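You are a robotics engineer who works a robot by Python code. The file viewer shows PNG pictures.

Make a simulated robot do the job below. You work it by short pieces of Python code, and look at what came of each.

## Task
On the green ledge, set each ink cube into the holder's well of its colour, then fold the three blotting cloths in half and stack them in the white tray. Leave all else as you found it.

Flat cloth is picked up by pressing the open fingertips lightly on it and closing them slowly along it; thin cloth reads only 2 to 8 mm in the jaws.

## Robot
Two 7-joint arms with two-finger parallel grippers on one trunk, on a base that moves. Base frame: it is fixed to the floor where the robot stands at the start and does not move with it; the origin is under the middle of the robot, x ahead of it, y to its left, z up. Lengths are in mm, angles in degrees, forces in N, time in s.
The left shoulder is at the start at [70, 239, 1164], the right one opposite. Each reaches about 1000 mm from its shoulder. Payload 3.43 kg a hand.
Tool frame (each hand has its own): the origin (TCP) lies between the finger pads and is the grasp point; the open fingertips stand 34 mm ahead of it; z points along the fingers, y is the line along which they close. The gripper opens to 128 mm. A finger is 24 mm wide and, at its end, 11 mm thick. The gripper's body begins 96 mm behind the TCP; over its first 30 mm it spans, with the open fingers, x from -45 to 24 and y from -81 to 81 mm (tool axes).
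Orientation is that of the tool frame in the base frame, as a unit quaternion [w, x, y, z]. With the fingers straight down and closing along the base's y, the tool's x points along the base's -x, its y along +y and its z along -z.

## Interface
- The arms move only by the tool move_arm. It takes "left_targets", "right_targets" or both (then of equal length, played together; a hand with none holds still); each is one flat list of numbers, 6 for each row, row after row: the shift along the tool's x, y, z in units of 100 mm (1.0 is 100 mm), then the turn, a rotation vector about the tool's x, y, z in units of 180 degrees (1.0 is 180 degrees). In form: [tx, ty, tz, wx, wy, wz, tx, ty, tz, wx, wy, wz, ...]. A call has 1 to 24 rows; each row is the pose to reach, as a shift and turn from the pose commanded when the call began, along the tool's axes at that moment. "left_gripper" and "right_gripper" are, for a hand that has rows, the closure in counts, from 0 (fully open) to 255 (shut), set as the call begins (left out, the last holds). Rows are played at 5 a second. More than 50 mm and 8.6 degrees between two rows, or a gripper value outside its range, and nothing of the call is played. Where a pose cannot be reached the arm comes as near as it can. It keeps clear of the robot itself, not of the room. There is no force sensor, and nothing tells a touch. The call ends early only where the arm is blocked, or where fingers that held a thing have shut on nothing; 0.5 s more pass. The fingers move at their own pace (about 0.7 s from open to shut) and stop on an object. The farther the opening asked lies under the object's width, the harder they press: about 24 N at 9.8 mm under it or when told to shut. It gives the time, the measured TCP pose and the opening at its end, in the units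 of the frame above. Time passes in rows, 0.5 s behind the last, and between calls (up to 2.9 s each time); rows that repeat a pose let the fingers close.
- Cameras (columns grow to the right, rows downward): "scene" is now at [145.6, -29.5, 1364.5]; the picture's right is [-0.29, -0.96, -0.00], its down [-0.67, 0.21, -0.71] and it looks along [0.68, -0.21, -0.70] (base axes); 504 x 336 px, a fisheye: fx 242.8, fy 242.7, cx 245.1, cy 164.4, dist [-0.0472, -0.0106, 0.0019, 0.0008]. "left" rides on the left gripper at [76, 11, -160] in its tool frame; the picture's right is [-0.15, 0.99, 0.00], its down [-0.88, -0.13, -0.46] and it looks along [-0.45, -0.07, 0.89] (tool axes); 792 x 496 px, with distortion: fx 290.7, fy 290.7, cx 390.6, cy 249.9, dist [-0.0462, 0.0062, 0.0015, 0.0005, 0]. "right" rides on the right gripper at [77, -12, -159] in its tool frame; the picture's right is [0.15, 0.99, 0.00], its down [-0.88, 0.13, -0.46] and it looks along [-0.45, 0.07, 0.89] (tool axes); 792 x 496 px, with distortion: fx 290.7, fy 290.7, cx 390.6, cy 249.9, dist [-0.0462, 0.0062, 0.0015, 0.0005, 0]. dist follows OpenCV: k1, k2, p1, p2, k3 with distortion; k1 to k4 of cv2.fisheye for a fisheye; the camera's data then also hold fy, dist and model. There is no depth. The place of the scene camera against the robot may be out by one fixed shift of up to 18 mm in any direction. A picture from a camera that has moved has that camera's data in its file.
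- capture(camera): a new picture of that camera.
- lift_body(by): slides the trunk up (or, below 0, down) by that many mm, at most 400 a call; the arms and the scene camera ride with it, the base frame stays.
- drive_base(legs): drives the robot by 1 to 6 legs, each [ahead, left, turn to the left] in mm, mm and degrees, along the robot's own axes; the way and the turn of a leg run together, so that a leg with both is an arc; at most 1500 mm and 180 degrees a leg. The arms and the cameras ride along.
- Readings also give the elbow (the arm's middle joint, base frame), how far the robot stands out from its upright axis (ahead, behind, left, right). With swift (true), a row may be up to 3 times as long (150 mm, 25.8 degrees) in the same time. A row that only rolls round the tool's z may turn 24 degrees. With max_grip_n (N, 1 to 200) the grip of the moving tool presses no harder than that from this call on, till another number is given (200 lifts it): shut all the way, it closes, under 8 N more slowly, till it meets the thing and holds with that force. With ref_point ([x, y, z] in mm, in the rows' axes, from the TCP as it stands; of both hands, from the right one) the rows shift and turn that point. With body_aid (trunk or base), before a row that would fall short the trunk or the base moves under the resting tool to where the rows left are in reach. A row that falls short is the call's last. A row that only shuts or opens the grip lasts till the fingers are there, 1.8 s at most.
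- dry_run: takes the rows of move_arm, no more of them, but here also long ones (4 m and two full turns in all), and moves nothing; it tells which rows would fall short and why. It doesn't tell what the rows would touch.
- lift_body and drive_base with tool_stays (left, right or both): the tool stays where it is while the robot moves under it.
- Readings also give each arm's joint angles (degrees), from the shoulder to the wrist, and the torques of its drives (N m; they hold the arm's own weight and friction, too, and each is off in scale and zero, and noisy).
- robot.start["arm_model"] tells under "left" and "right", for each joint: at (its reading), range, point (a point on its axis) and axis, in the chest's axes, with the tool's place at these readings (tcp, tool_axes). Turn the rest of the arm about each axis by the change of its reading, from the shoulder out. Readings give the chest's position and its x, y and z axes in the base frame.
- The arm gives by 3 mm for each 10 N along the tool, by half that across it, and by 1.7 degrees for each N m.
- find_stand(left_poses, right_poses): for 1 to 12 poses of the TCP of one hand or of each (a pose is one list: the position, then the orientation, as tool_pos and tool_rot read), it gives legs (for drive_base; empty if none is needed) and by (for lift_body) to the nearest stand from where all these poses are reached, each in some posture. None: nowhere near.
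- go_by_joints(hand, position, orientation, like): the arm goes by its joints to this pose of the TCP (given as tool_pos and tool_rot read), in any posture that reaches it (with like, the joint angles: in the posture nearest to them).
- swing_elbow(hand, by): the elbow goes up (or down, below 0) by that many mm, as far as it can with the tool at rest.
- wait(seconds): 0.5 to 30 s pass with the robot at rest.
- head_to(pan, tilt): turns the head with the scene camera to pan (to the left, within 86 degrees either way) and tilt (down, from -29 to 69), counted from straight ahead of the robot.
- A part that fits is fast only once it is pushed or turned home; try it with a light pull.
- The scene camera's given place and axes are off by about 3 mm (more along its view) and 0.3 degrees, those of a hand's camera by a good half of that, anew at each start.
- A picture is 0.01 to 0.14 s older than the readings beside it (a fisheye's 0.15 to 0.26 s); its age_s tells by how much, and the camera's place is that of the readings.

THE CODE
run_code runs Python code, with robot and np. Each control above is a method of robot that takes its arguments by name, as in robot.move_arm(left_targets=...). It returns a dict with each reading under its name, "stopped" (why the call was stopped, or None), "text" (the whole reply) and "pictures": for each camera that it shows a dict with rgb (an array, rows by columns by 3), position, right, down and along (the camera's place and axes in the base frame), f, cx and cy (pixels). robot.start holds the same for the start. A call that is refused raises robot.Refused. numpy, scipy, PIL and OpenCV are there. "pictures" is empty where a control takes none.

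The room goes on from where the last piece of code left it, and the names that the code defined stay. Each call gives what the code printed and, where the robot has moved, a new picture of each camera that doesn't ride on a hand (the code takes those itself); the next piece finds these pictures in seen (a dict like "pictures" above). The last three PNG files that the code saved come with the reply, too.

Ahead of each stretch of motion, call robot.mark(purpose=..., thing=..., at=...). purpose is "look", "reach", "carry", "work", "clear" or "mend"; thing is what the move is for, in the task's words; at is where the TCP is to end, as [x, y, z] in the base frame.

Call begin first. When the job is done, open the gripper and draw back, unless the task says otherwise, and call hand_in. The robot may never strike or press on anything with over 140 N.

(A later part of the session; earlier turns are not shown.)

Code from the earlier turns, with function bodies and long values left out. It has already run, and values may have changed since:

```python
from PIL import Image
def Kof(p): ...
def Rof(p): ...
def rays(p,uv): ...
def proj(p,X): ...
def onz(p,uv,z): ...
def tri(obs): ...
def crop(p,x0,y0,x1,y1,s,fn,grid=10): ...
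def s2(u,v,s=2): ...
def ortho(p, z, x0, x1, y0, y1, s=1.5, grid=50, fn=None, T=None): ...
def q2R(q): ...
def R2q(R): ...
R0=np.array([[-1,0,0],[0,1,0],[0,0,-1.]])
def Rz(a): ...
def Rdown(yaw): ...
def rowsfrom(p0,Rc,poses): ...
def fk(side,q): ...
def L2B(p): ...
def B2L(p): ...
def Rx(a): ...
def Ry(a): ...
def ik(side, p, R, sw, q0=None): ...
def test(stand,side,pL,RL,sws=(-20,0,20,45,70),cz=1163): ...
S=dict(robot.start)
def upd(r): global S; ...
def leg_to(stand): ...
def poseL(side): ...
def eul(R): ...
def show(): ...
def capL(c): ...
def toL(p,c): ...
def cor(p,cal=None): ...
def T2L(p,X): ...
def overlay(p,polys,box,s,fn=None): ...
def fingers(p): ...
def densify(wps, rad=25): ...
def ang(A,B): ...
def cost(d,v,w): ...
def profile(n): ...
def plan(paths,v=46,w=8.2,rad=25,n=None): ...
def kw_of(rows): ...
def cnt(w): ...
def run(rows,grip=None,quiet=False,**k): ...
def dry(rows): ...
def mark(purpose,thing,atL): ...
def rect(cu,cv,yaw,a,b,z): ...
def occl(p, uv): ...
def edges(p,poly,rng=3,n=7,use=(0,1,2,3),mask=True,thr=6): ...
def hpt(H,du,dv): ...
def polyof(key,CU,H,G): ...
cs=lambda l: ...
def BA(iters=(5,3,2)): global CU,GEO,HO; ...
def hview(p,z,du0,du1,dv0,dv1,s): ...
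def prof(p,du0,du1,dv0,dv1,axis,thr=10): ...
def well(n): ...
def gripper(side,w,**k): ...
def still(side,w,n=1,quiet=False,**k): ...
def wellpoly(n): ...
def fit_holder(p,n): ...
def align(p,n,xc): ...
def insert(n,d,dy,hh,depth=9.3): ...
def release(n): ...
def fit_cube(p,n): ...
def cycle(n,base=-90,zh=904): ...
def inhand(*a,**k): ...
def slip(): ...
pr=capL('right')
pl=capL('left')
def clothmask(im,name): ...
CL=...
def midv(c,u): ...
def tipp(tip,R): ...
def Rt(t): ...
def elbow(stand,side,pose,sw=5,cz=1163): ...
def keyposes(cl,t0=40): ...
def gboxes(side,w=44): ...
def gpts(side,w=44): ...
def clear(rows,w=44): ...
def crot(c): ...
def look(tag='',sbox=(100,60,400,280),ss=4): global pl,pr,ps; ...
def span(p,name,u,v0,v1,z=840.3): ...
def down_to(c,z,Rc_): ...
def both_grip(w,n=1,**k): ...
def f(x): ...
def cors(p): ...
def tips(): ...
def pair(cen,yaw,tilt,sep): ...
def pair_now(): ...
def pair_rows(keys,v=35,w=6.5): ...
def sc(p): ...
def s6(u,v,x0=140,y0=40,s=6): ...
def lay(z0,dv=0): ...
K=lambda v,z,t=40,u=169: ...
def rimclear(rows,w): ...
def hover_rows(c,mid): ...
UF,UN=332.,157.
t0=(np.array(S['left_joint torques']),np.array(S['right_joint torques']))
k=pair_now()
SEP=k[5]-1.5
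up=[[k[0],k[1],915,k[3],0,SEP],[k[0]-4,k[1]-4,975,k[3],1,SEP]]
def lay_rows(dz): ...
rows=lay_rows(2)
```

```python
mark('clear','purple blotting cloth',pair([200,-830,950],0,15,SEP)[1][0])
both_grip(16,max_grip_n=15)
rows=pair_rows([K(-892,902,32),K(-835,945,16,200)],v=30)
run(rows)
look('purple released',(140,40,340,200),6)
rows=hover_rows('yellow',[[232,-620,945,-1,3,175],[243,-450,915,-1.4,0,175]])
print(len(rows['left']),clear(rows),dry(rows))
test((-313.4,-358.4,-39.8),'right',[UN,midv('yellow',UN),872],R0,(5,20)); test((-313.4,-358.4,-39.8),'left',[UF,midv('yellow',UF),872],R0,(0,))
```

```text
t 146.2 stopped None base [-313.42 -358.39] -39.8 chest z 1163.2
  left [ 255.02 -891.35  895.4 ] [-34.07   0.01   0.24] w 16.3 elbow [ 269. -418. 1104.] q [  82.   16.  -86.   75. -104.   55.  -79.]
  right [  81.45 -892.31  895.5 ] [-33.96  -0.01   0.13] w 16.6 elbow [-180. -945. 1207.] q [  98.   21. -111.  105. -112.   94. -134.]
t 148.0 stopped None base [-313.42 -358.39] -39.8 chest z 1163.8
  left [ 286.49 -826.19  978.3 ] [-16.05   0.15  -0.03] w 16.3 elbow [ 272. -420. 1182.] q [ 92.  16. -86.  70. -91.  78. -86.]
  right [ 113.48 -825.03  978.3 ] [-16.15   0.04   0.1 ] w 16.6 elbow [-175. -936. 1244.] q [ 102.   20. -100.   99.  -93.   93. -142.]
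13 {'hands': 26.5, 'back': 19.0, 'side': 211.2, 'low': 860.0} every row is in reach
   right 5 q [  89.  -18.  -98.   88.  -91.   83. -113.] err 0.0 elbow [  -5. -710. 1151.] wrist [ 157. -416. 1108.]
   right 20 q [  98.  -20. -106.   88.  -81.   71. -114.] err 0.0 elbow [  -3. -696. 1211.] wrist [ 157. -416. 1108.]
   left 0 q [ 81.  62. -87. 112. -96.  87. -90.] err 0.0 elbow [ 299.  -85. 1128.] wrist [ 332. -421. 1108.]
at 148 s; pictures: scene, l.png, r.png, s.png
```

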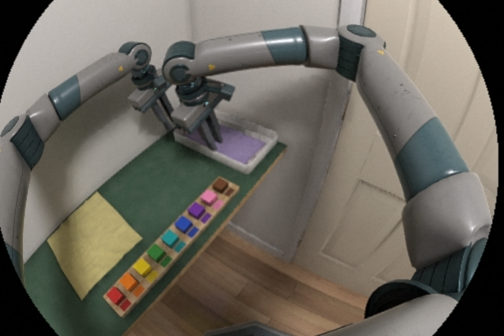

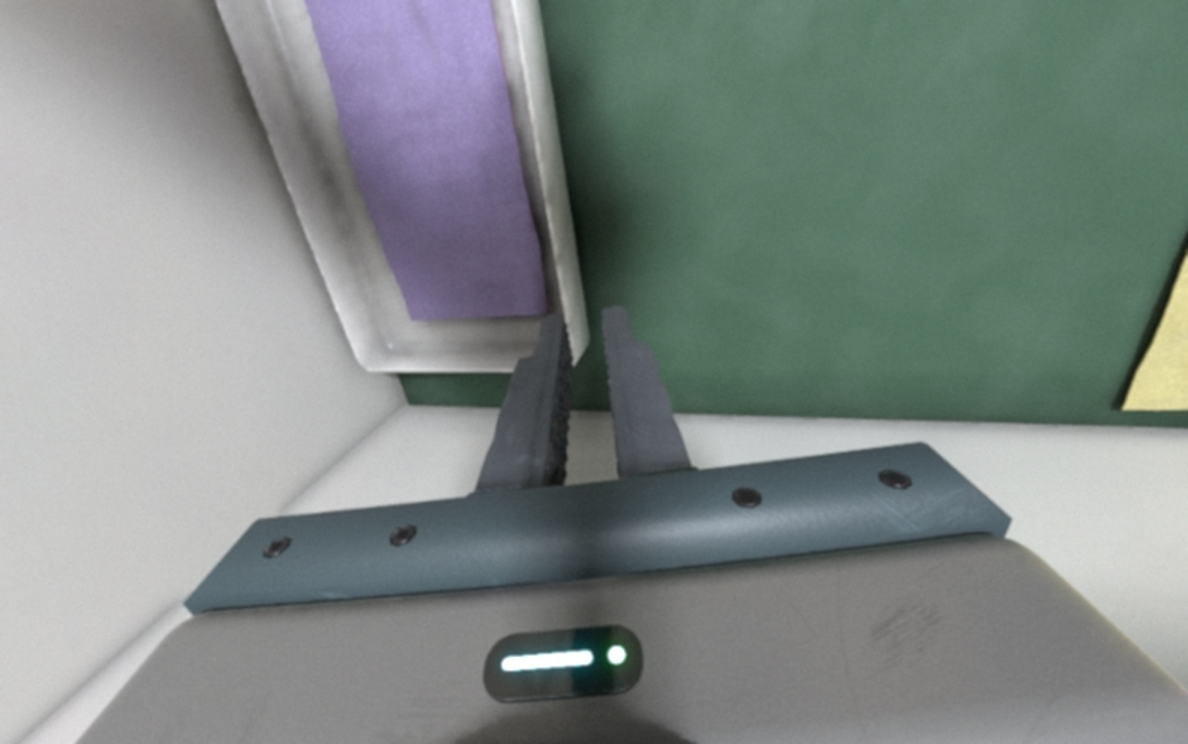

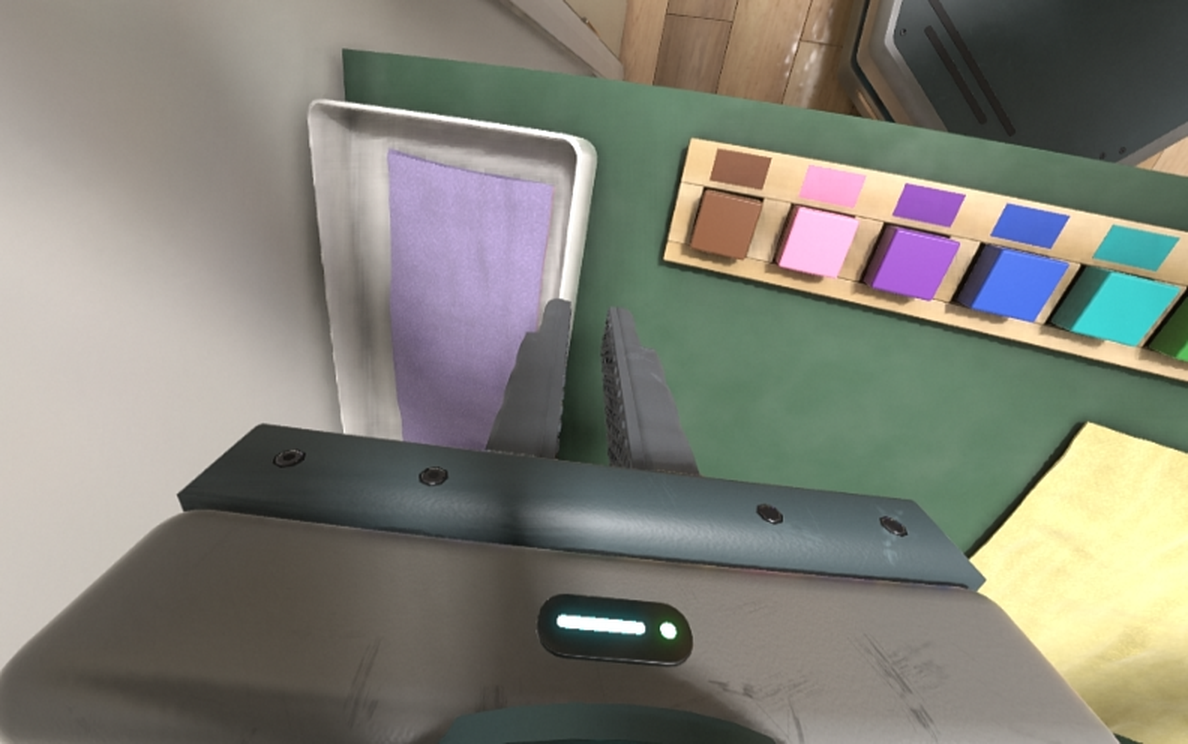

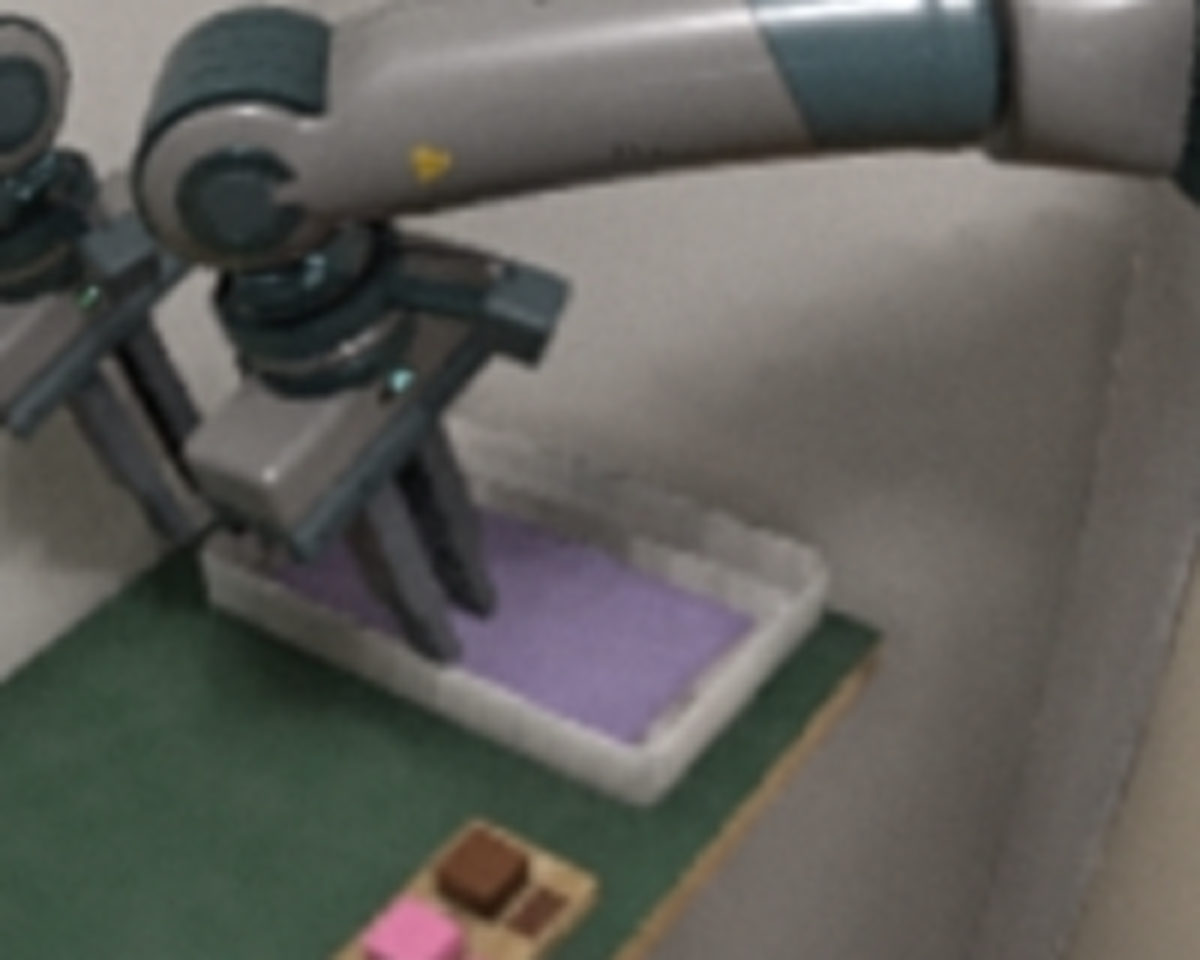

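```python
mark('reach','yellow blotting cloth',[UN,midv('yellow',UN),875])
run(rows,{'left':44,'right':44})
look('yellow hover',(0,90,300,330),4)
for p,us in((pl,(250,300,333,360)),(pr,(145,158,180,200))):
    for u in us:
        a,b=span(p,'yellow',u,-570,-270); print(p['cam'],u,a,b,(a+b)/2,round(midv('yellow',u),1))
```

```text
t 151.9 stopped None base [-313.42 -358.39] -39.8 chest z 1161.9
  left [ 332.33 -421.38  894.1 ] [ 0.    0.   -1.54] w 44.4 elbow [ 300.  -85. 1159.] q [ 90.  62. -94. 114. -92.  86. -90.]
  right [ 157.41 -416.79  894.3 ] [ 0.    0.   -1.54] w 44.4 elbow [  -3. -714. 1175.] q [  92.  -18.  -97.   90.  -88.   83. -110.]
left 250 -290.0 -548.5 -419.25 -418.9
left 300 -294.0 -548.0 -421.0 -420.2
left 333 -296.5 -548.5 -422.5 -421.1
left 360 -295.0 -547.5 -421.25 -421.8
right 145 -288.5 -541.5 -415.0 -416.3
right 158 -289.5 -542.5 -416.0 -416.6
right 180 -290.5 -542.0 -416.25 -417.2
right 200 -291.0 -543.5 -417.25 -417.7
at 152 s; pictures: scene, l.png, r.png, s.png
```

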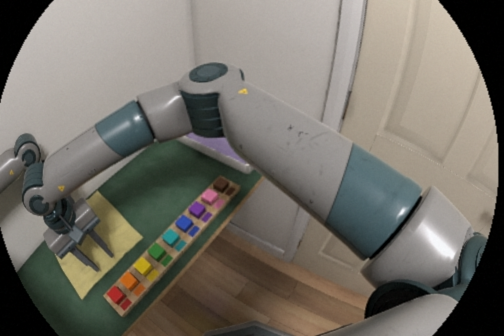

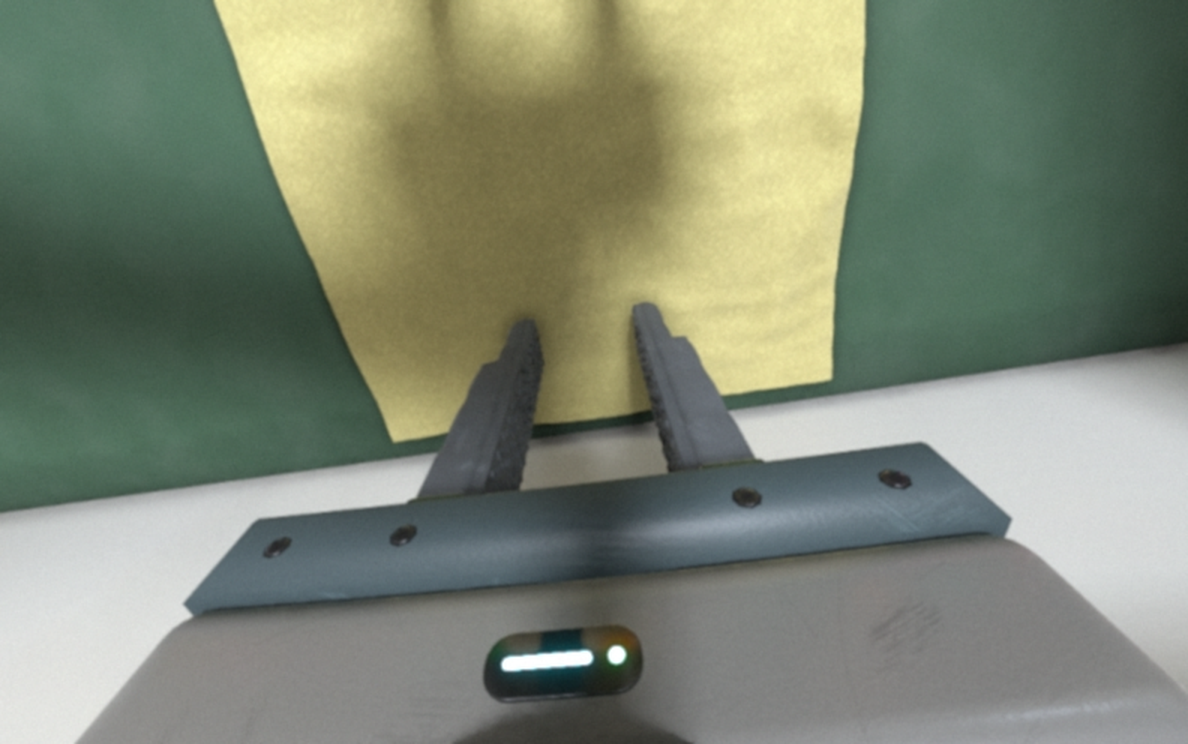

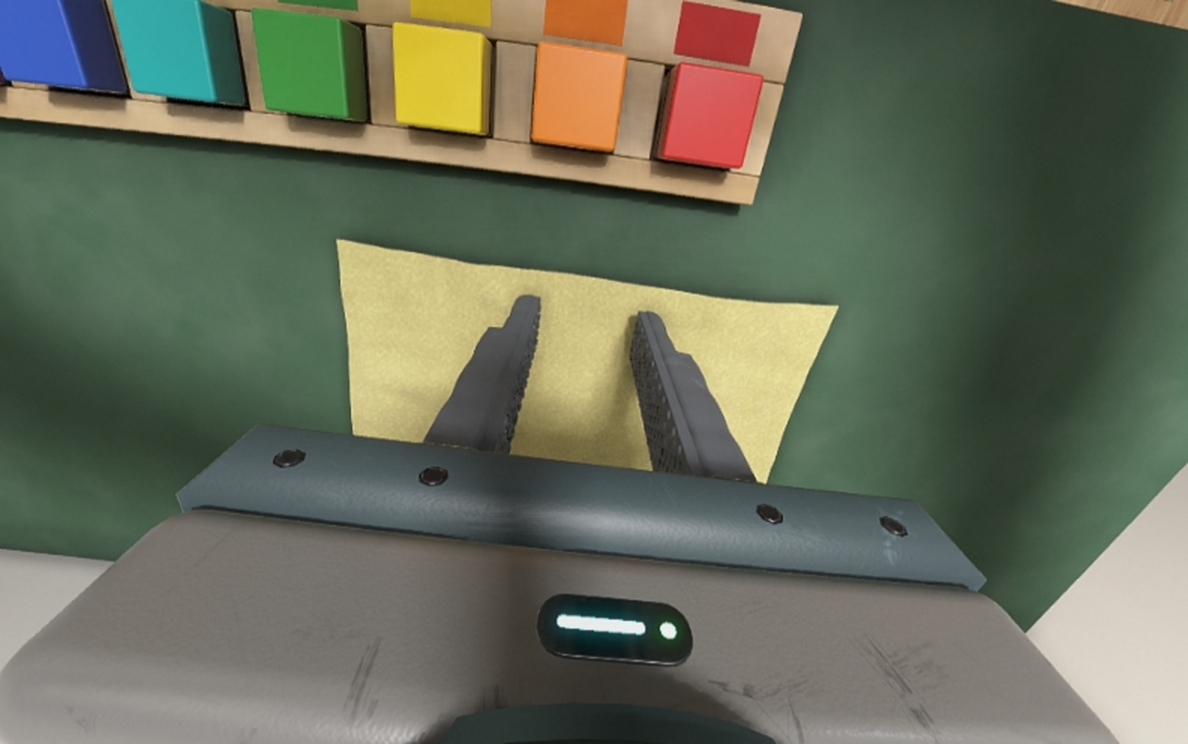

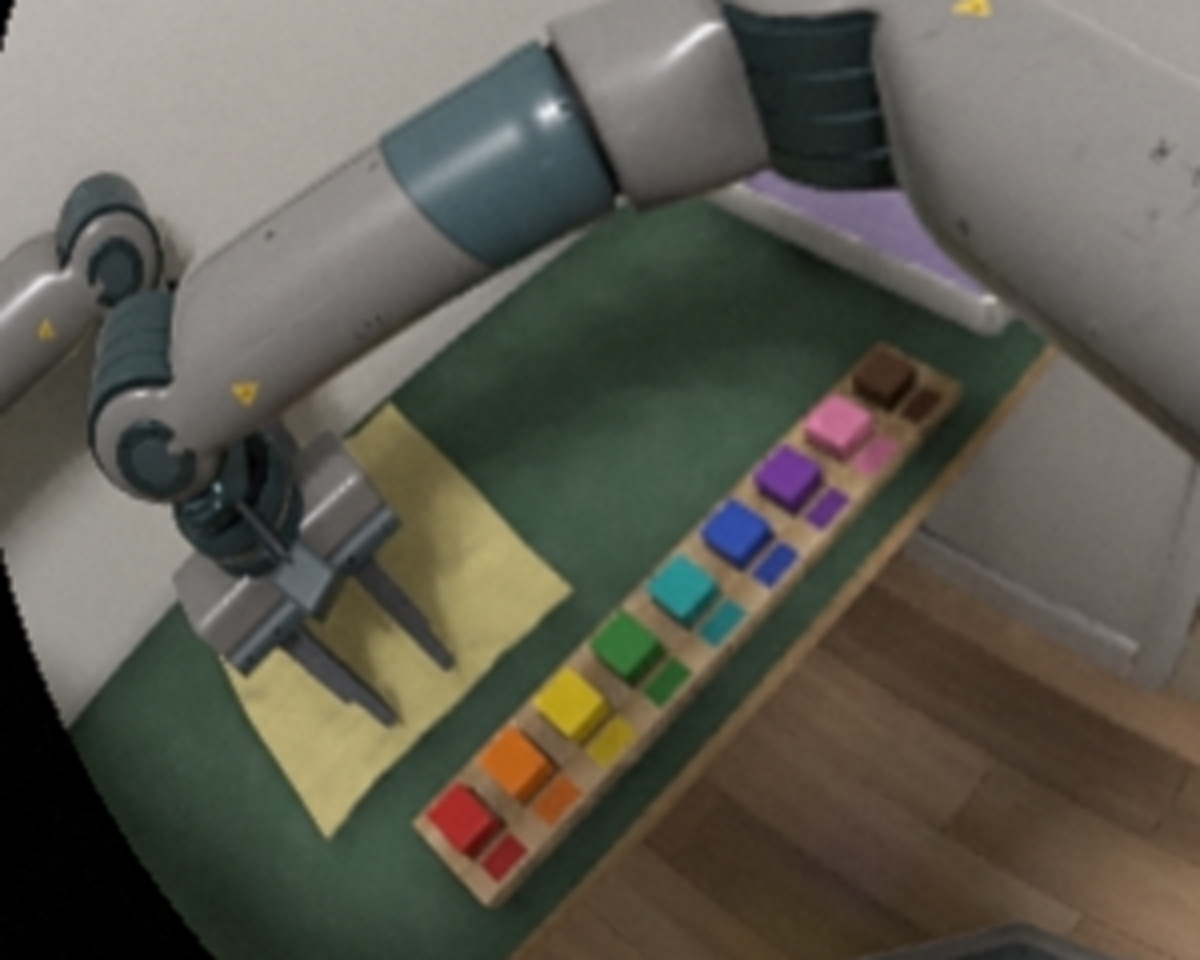

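```python
CL['yellow'].update(vn=-415,vf=-423)
t0=(np.array(S['left_joint torques']),np.array(S['right_joint torques']))
down_to('yellow',872,crot('yellow'))
print(np.array(S['left_joint torques'])-t0[0],np.array(S['right_joint torques'])-t0[1])
assert min(poseL('left')[0][2],poseL('right')[0][2])>873.7
mark('work','yellow blotting cloth',poseL('right')[0])
both_grip(0,max_grip_n=7)
look('yellow pinched',(0,90,300,330),4)
```

```text
t 152.7 stopped None base [-313.42 -358.39] -39.8 chest z 1162.2
  left [ 332.13 -420.8   875.3 ] [ 0.02 -0.23 -1.54] w 44.4 elbow [ 300.  -85. 1151.] q [ 88.  62. -95. 113. -94.  84. -90.]
  right [ 156.93 -415.75  875.5 ] [ 0.    0.   -1.99] w 44.4 elbow [  -2. -711. 1163.] q [  91.  -19.  -98.   89.  -89.   81. -110.]
[-4.19  0.45 -2.81  1.33  0.22 -0.35 -0.01] [-2.79 -1.74 -2.87  0.2   0.21 -0.04  0.  ]
t 156.9 stopped None base [-313.44 -358.29] -39.8 chest z 1161.8
  left [ 331.8  -421.27  875.3 ] [-0.1  -0.13 -1.65] w 2.6 elbow [ 300.  -85. 1150.] q [ 88.  62. -95. 113. -94.  84. -91.]
  right [ 157.06 -415.32  875.5 ] [ 0.22  0.14 -1.76] w 2.2 elbow [  -2. -711. 1162.] q [  91.  -19.  -98.   89.  -89.   81. -110.]
at 157 s; pictures: scene, l.png, r.png, s.png
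```

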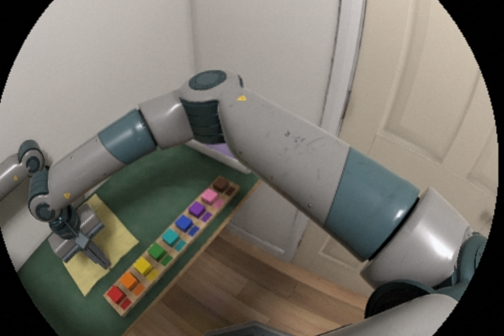

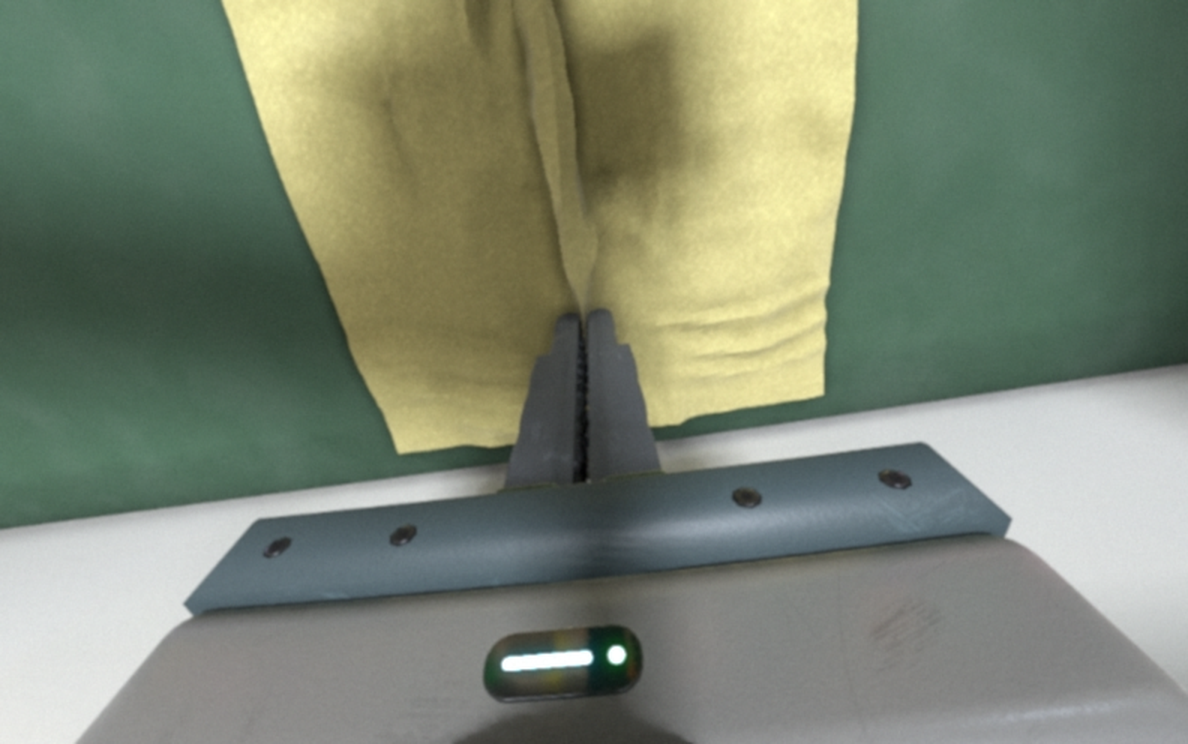

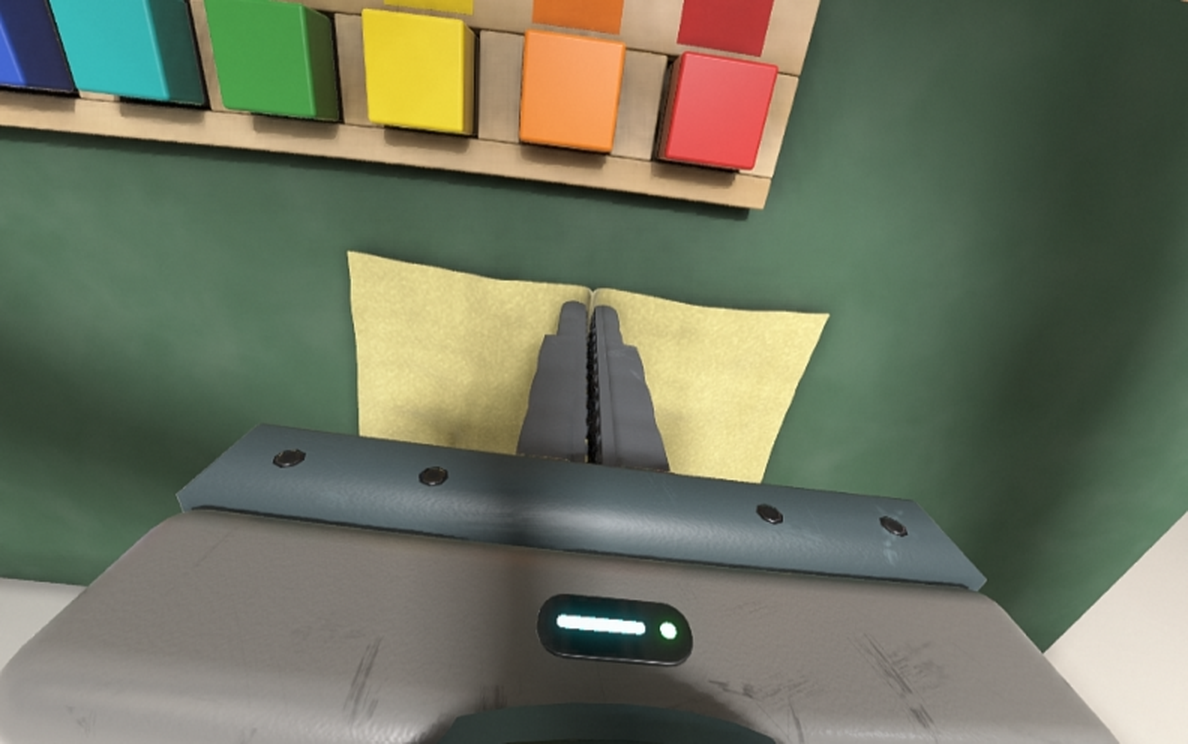

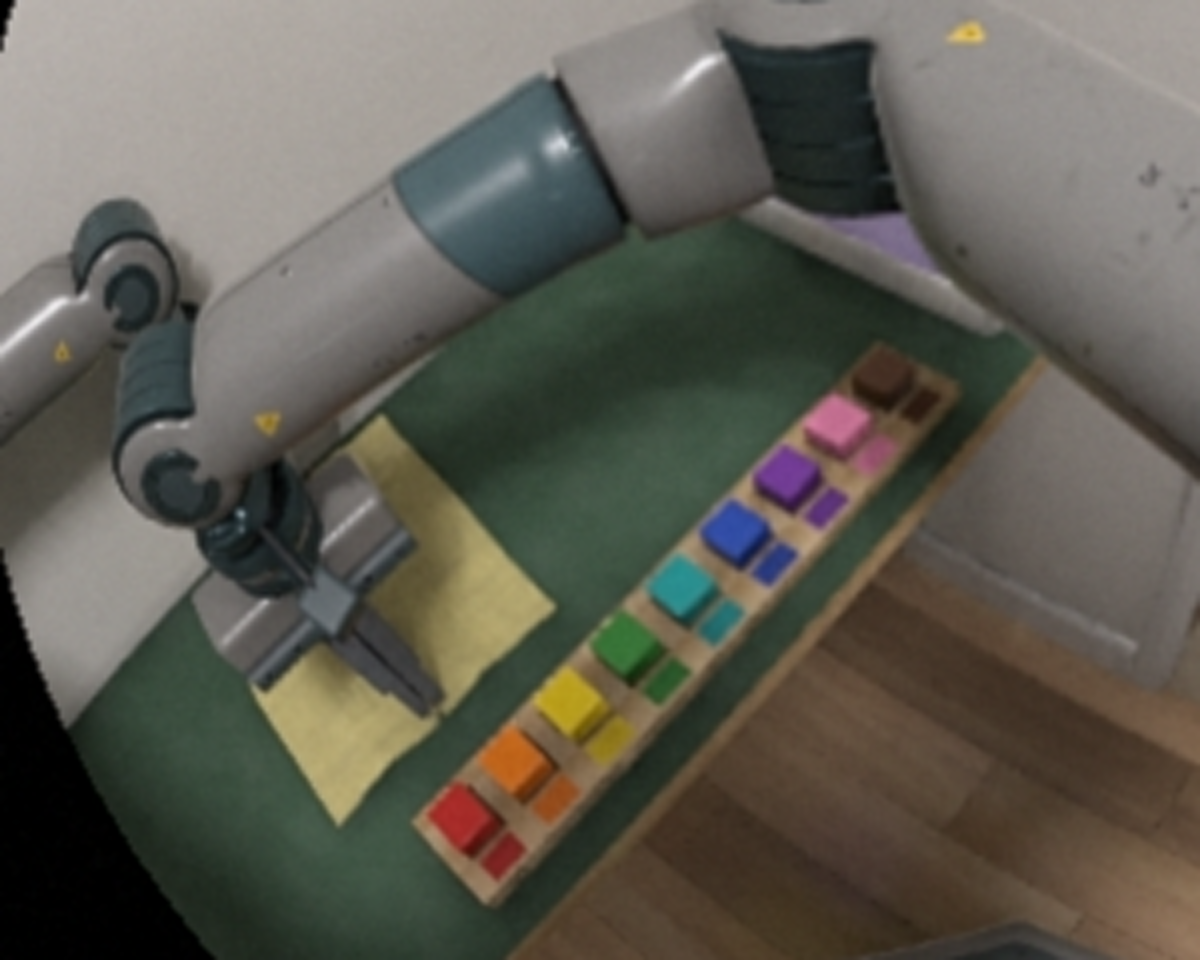

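```python
k=pair_now(); SEP=k[5]-1.5
up=[[k[0],k[1],915,k[3],0,SEP],[k[0]-4,k[1]-4,975,k[3],1,SEP]]
keys=up+[[230,-495,1012,-1.5,3,SEP],[205,-740,1015,-.5,14,SEP],[180,-880,1015,0,28,SEP],[170,-972,1005,0,38,SEP],[170,-1021,977,0,40,SEP]]
for v in(30,32,33,34,35,36):
    rows=pair_rows(keys,v=v)
    if len(rows['left'])<=24: break
d_=dry(rows); print(v,len(rows['left']),clear(rows,3),d_)
assert 'every row' in d_
mark('carry','yellow blotting cloth',rows['right'][-1][0])
run(rows,max_grip_n=15); print(pair_now())
look('yellow over tray',(140,40,340,200),6)
```

```text
34 24 {'hands': 25.8, 'back': 19.3, 'side': 42.4, 'low': 857.9} every row is in reach
t 163.1 stopped None base [-313.42 -358.39] -39.8 chest z 1163.5
  left [ 256.83 -999.16  997.9 ] [-39.69   0.16  -0.1 ] w 2.2 elbow [ 209. -510. 1155.] q [ 88.   2. -81.  50. -96.  56. -93.]
  right [  81.82 -998.84 1000.2 ] [-39.76  -0.18  -0.34] w 2.6 elbow [-228. -960. 1270.] q [ 107.   27. -112.   98. -112.   94. -149.]
[  169.24 -1020.73   972.9     -0.09    39.76   174.96]
at 163 s; pictures: scene, l.png, r.png, s.png
```

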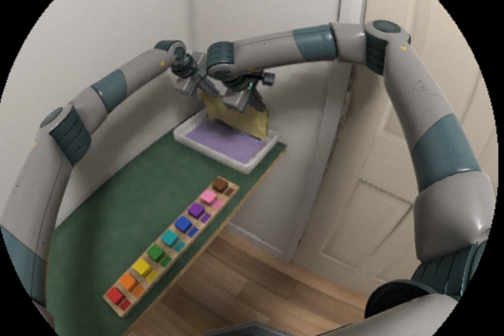

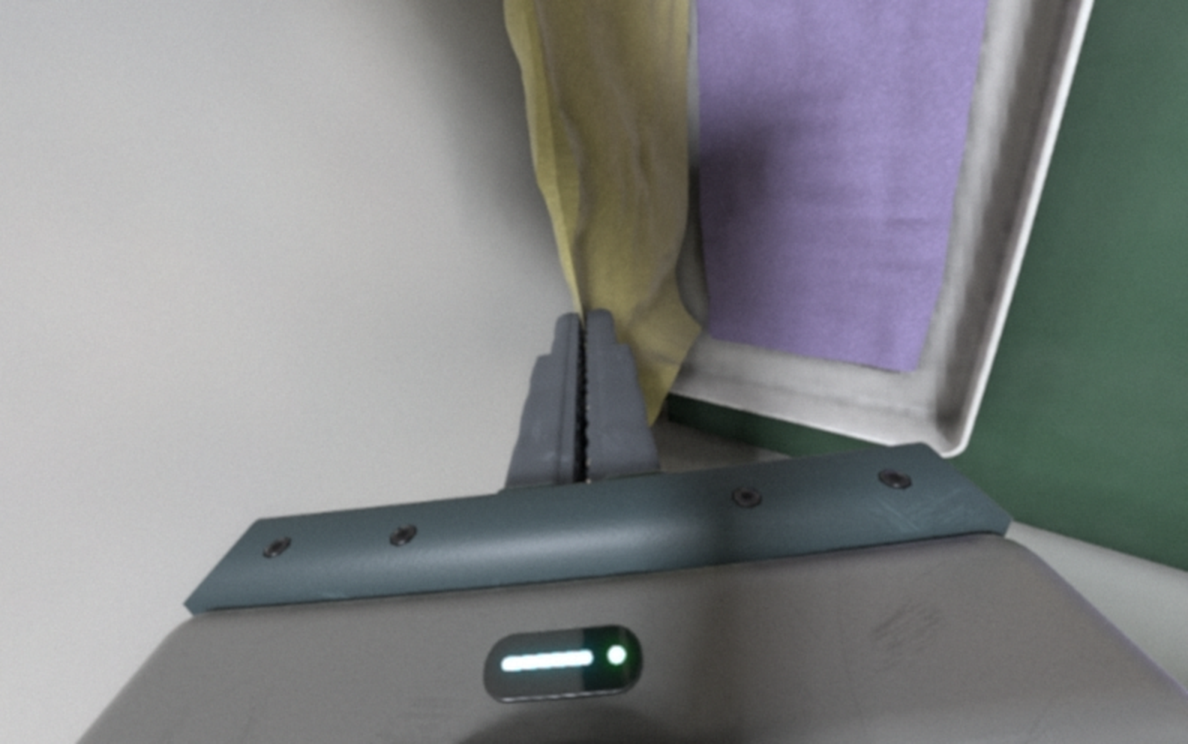

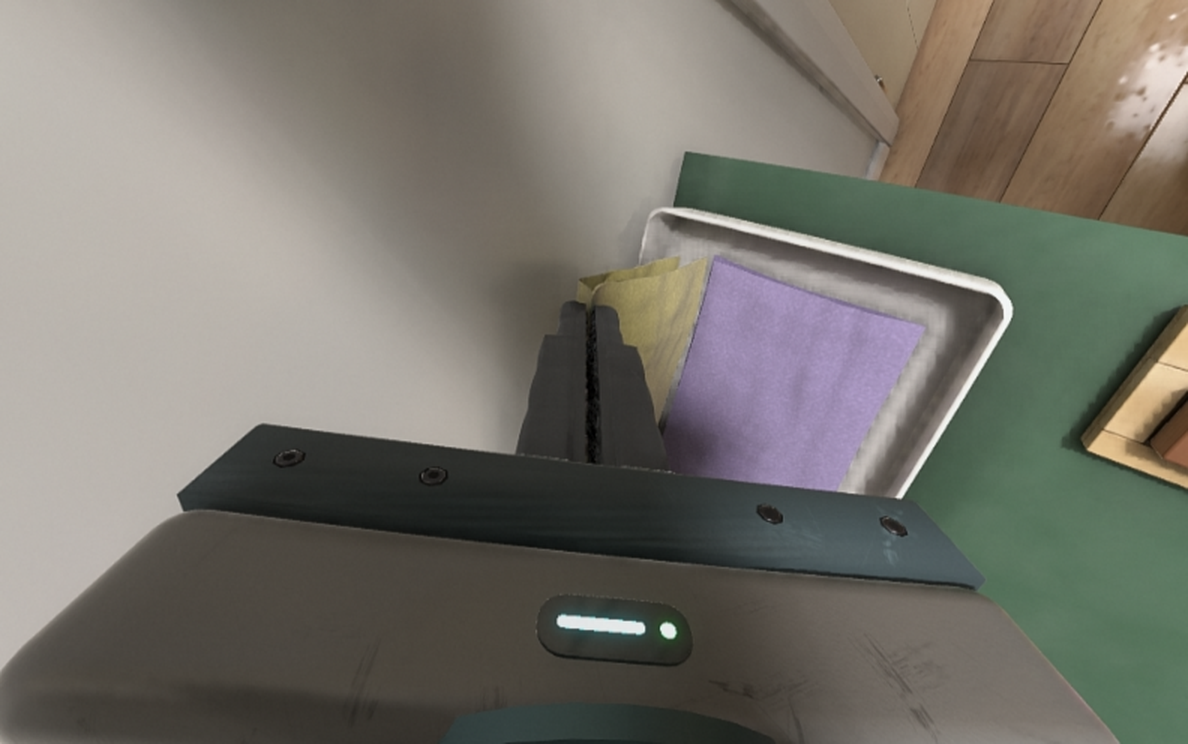

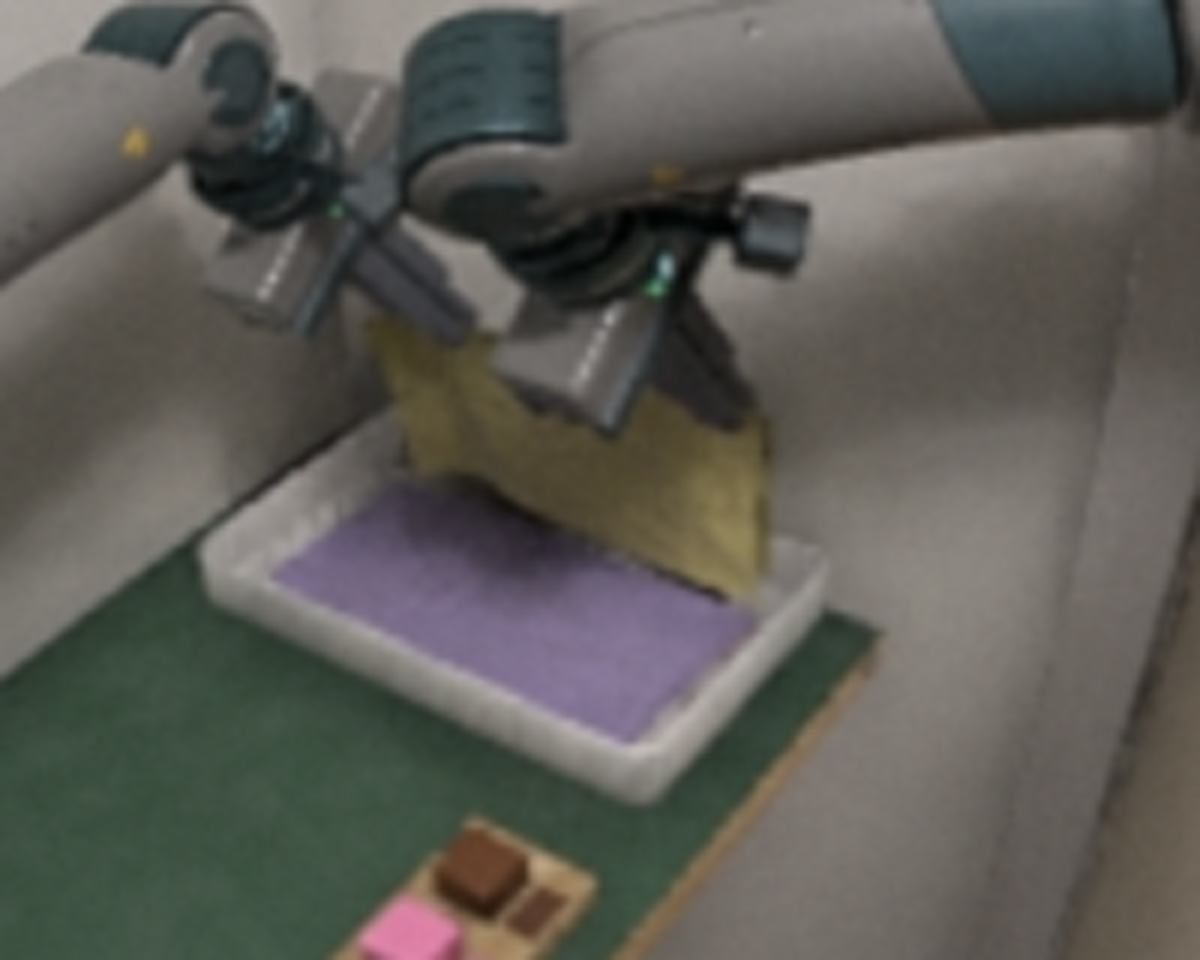

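```python
rows=lay_rows(4)
print(len(rows['left']),clear(rows,3),rimclear(rows,16))
mark('carry','yellow blotting cloth',rows['right'][-1][0])
run(rows); print(pair_now())
look('yellow laid',(140,40,340,200),6)
```

```text
14 {'hands': 26.5, 'back': 96.2, 'side': 37.4, 'low': 862.0} 8.9
t 167.4 stopped None base [-313.42 -358.39] -39.8 chest z 1163.5
  left [ 255.55 -892.08  896.6 ] [-34.31  -0.19   0.05] w 2.2 elbow [ 269. -418. 1108.] q [  82.   16.  -87.   75. -104.   55.  -79.]
  right [  82.26 -892.89  896.4 ] [-34.33   0.13   0.31] w 2.6 elbow [-178. -944. 1211.] q [  98.   21. -112.  105. -112.   94. -134.]
[ 168.98 -911.65  868.42    0.27   34.33  173.36]
at 167 s; pictures: scene, l.png, r.png, s.png
```

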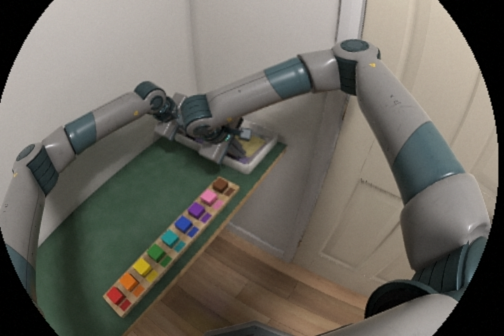

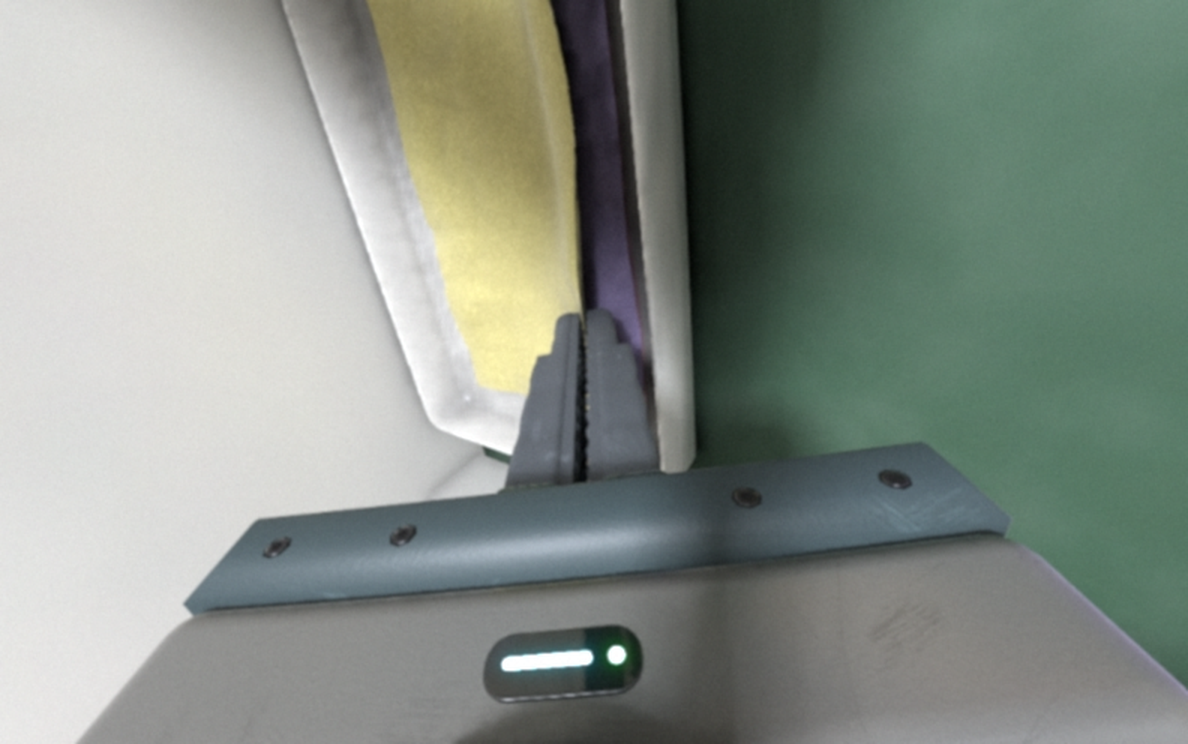

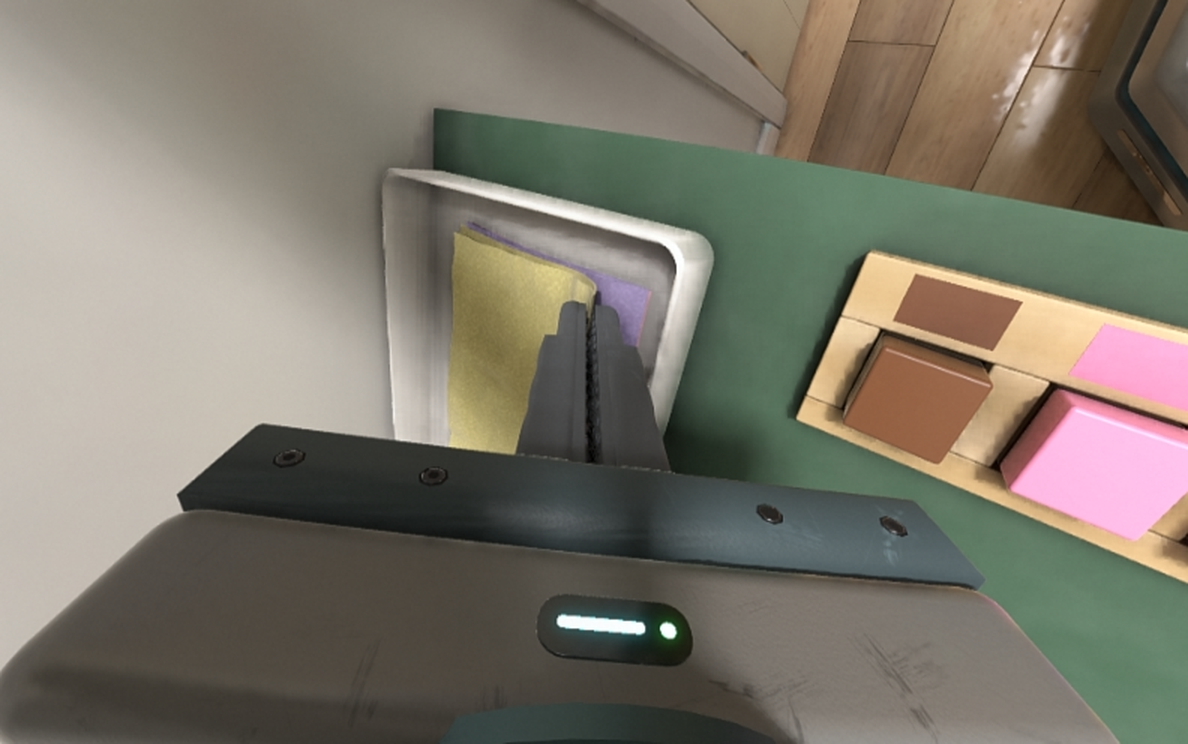

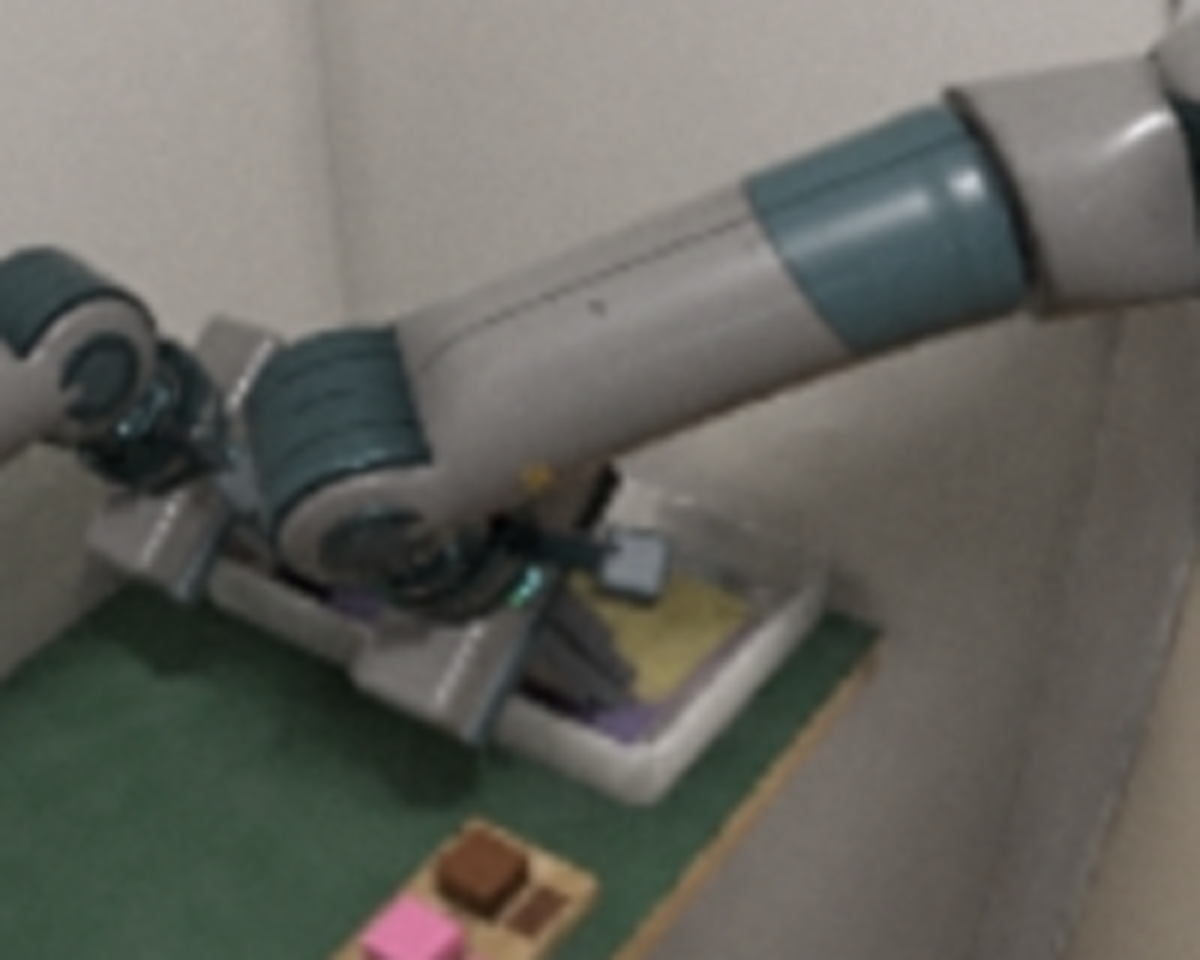

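```python
mark('clear','yellow blotting cloth',pair([185,-680,1020],0,0,185)[1][0])
both_grip(16,max_grip_n=15)
run(pair_rows([K(-892,904,32),K(-840,950,18,178)],v=30))
look('yellow released',(140,40,340,200),6)
near=(pl,pr)
rows=pair_rows([[185,-680,1020,0,0,185]],v=40)
print(clear(rows,128),dry(rows))
run(rows,{'left':128,'right':128})
look('end',(60,80,320,330),4)
Image.fromarray(np.hstack([ortho(cor(near[1]),850,10,370,-1080,-840,2.5,grid=20),ortho(cor(near[0]),850,10,370,-1080,-840,2.5,grid=20)])).save('l.png')
```

```text
t 167.9 stopped None base [-313.42 -358.39] -39.8 chest z 1163.5
  left [ 255.86 -892.12  896.4 ] [-34.21  -0.03   0.12] w 16.3 elbow [ 269. -418. 1108.] q [  82.   16.  -87.   75. -104.   55.  -79.]
  right [  82.49 -893.05  896.3 ] [-34.34   0.24   0.28] w 16.6 elbow [-178. -944. 1211.] q [  98.   21. -112.  105. -112.   94. -134.]
t 169.5 stopped None base [-313.42 -358.39] -39.8 chest z 1163.8
  left [ 264.19 -829.25  982.7 ] [-18.01  -0.04  -0.15] w 16.3 elbow [ 274. -415. 1189.] q [ 93.  17. -88.  75. -90.  76. -82.]
  right [  90.93 -829.05  983.  ] [-17.77  -0.22  -0.01] w 16.6 elbow [-190. -944. 1250.] q [ 103.   22. -100.  104.  -93.   94. -139.]
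{'hands': 28.0, 'back': 75.5, 'side': 178.6, 'low': 937.7} every row is in reach
t 171.7 stopped None base [-313.42 -358.39] -39.8 chest z 1163.0
  left [ 277.56 -679.22 1054.4 ] [ 0.02 -0.23 -0.16] w 128.0 elbow [ 296. -341. 1247.] q [102.  27. -89.  86. -80.  97. -80.]
  right [  91.81 -679.51 1053.4 ] [-0.24  0.09 -0.16] w 128.0 elbow [-154. -911. 1274.] q [ 105.   16.  -88.  105.  -75.   92. -130.]
at 172 s; pictures: scene, r.png, s.png, l.png
```

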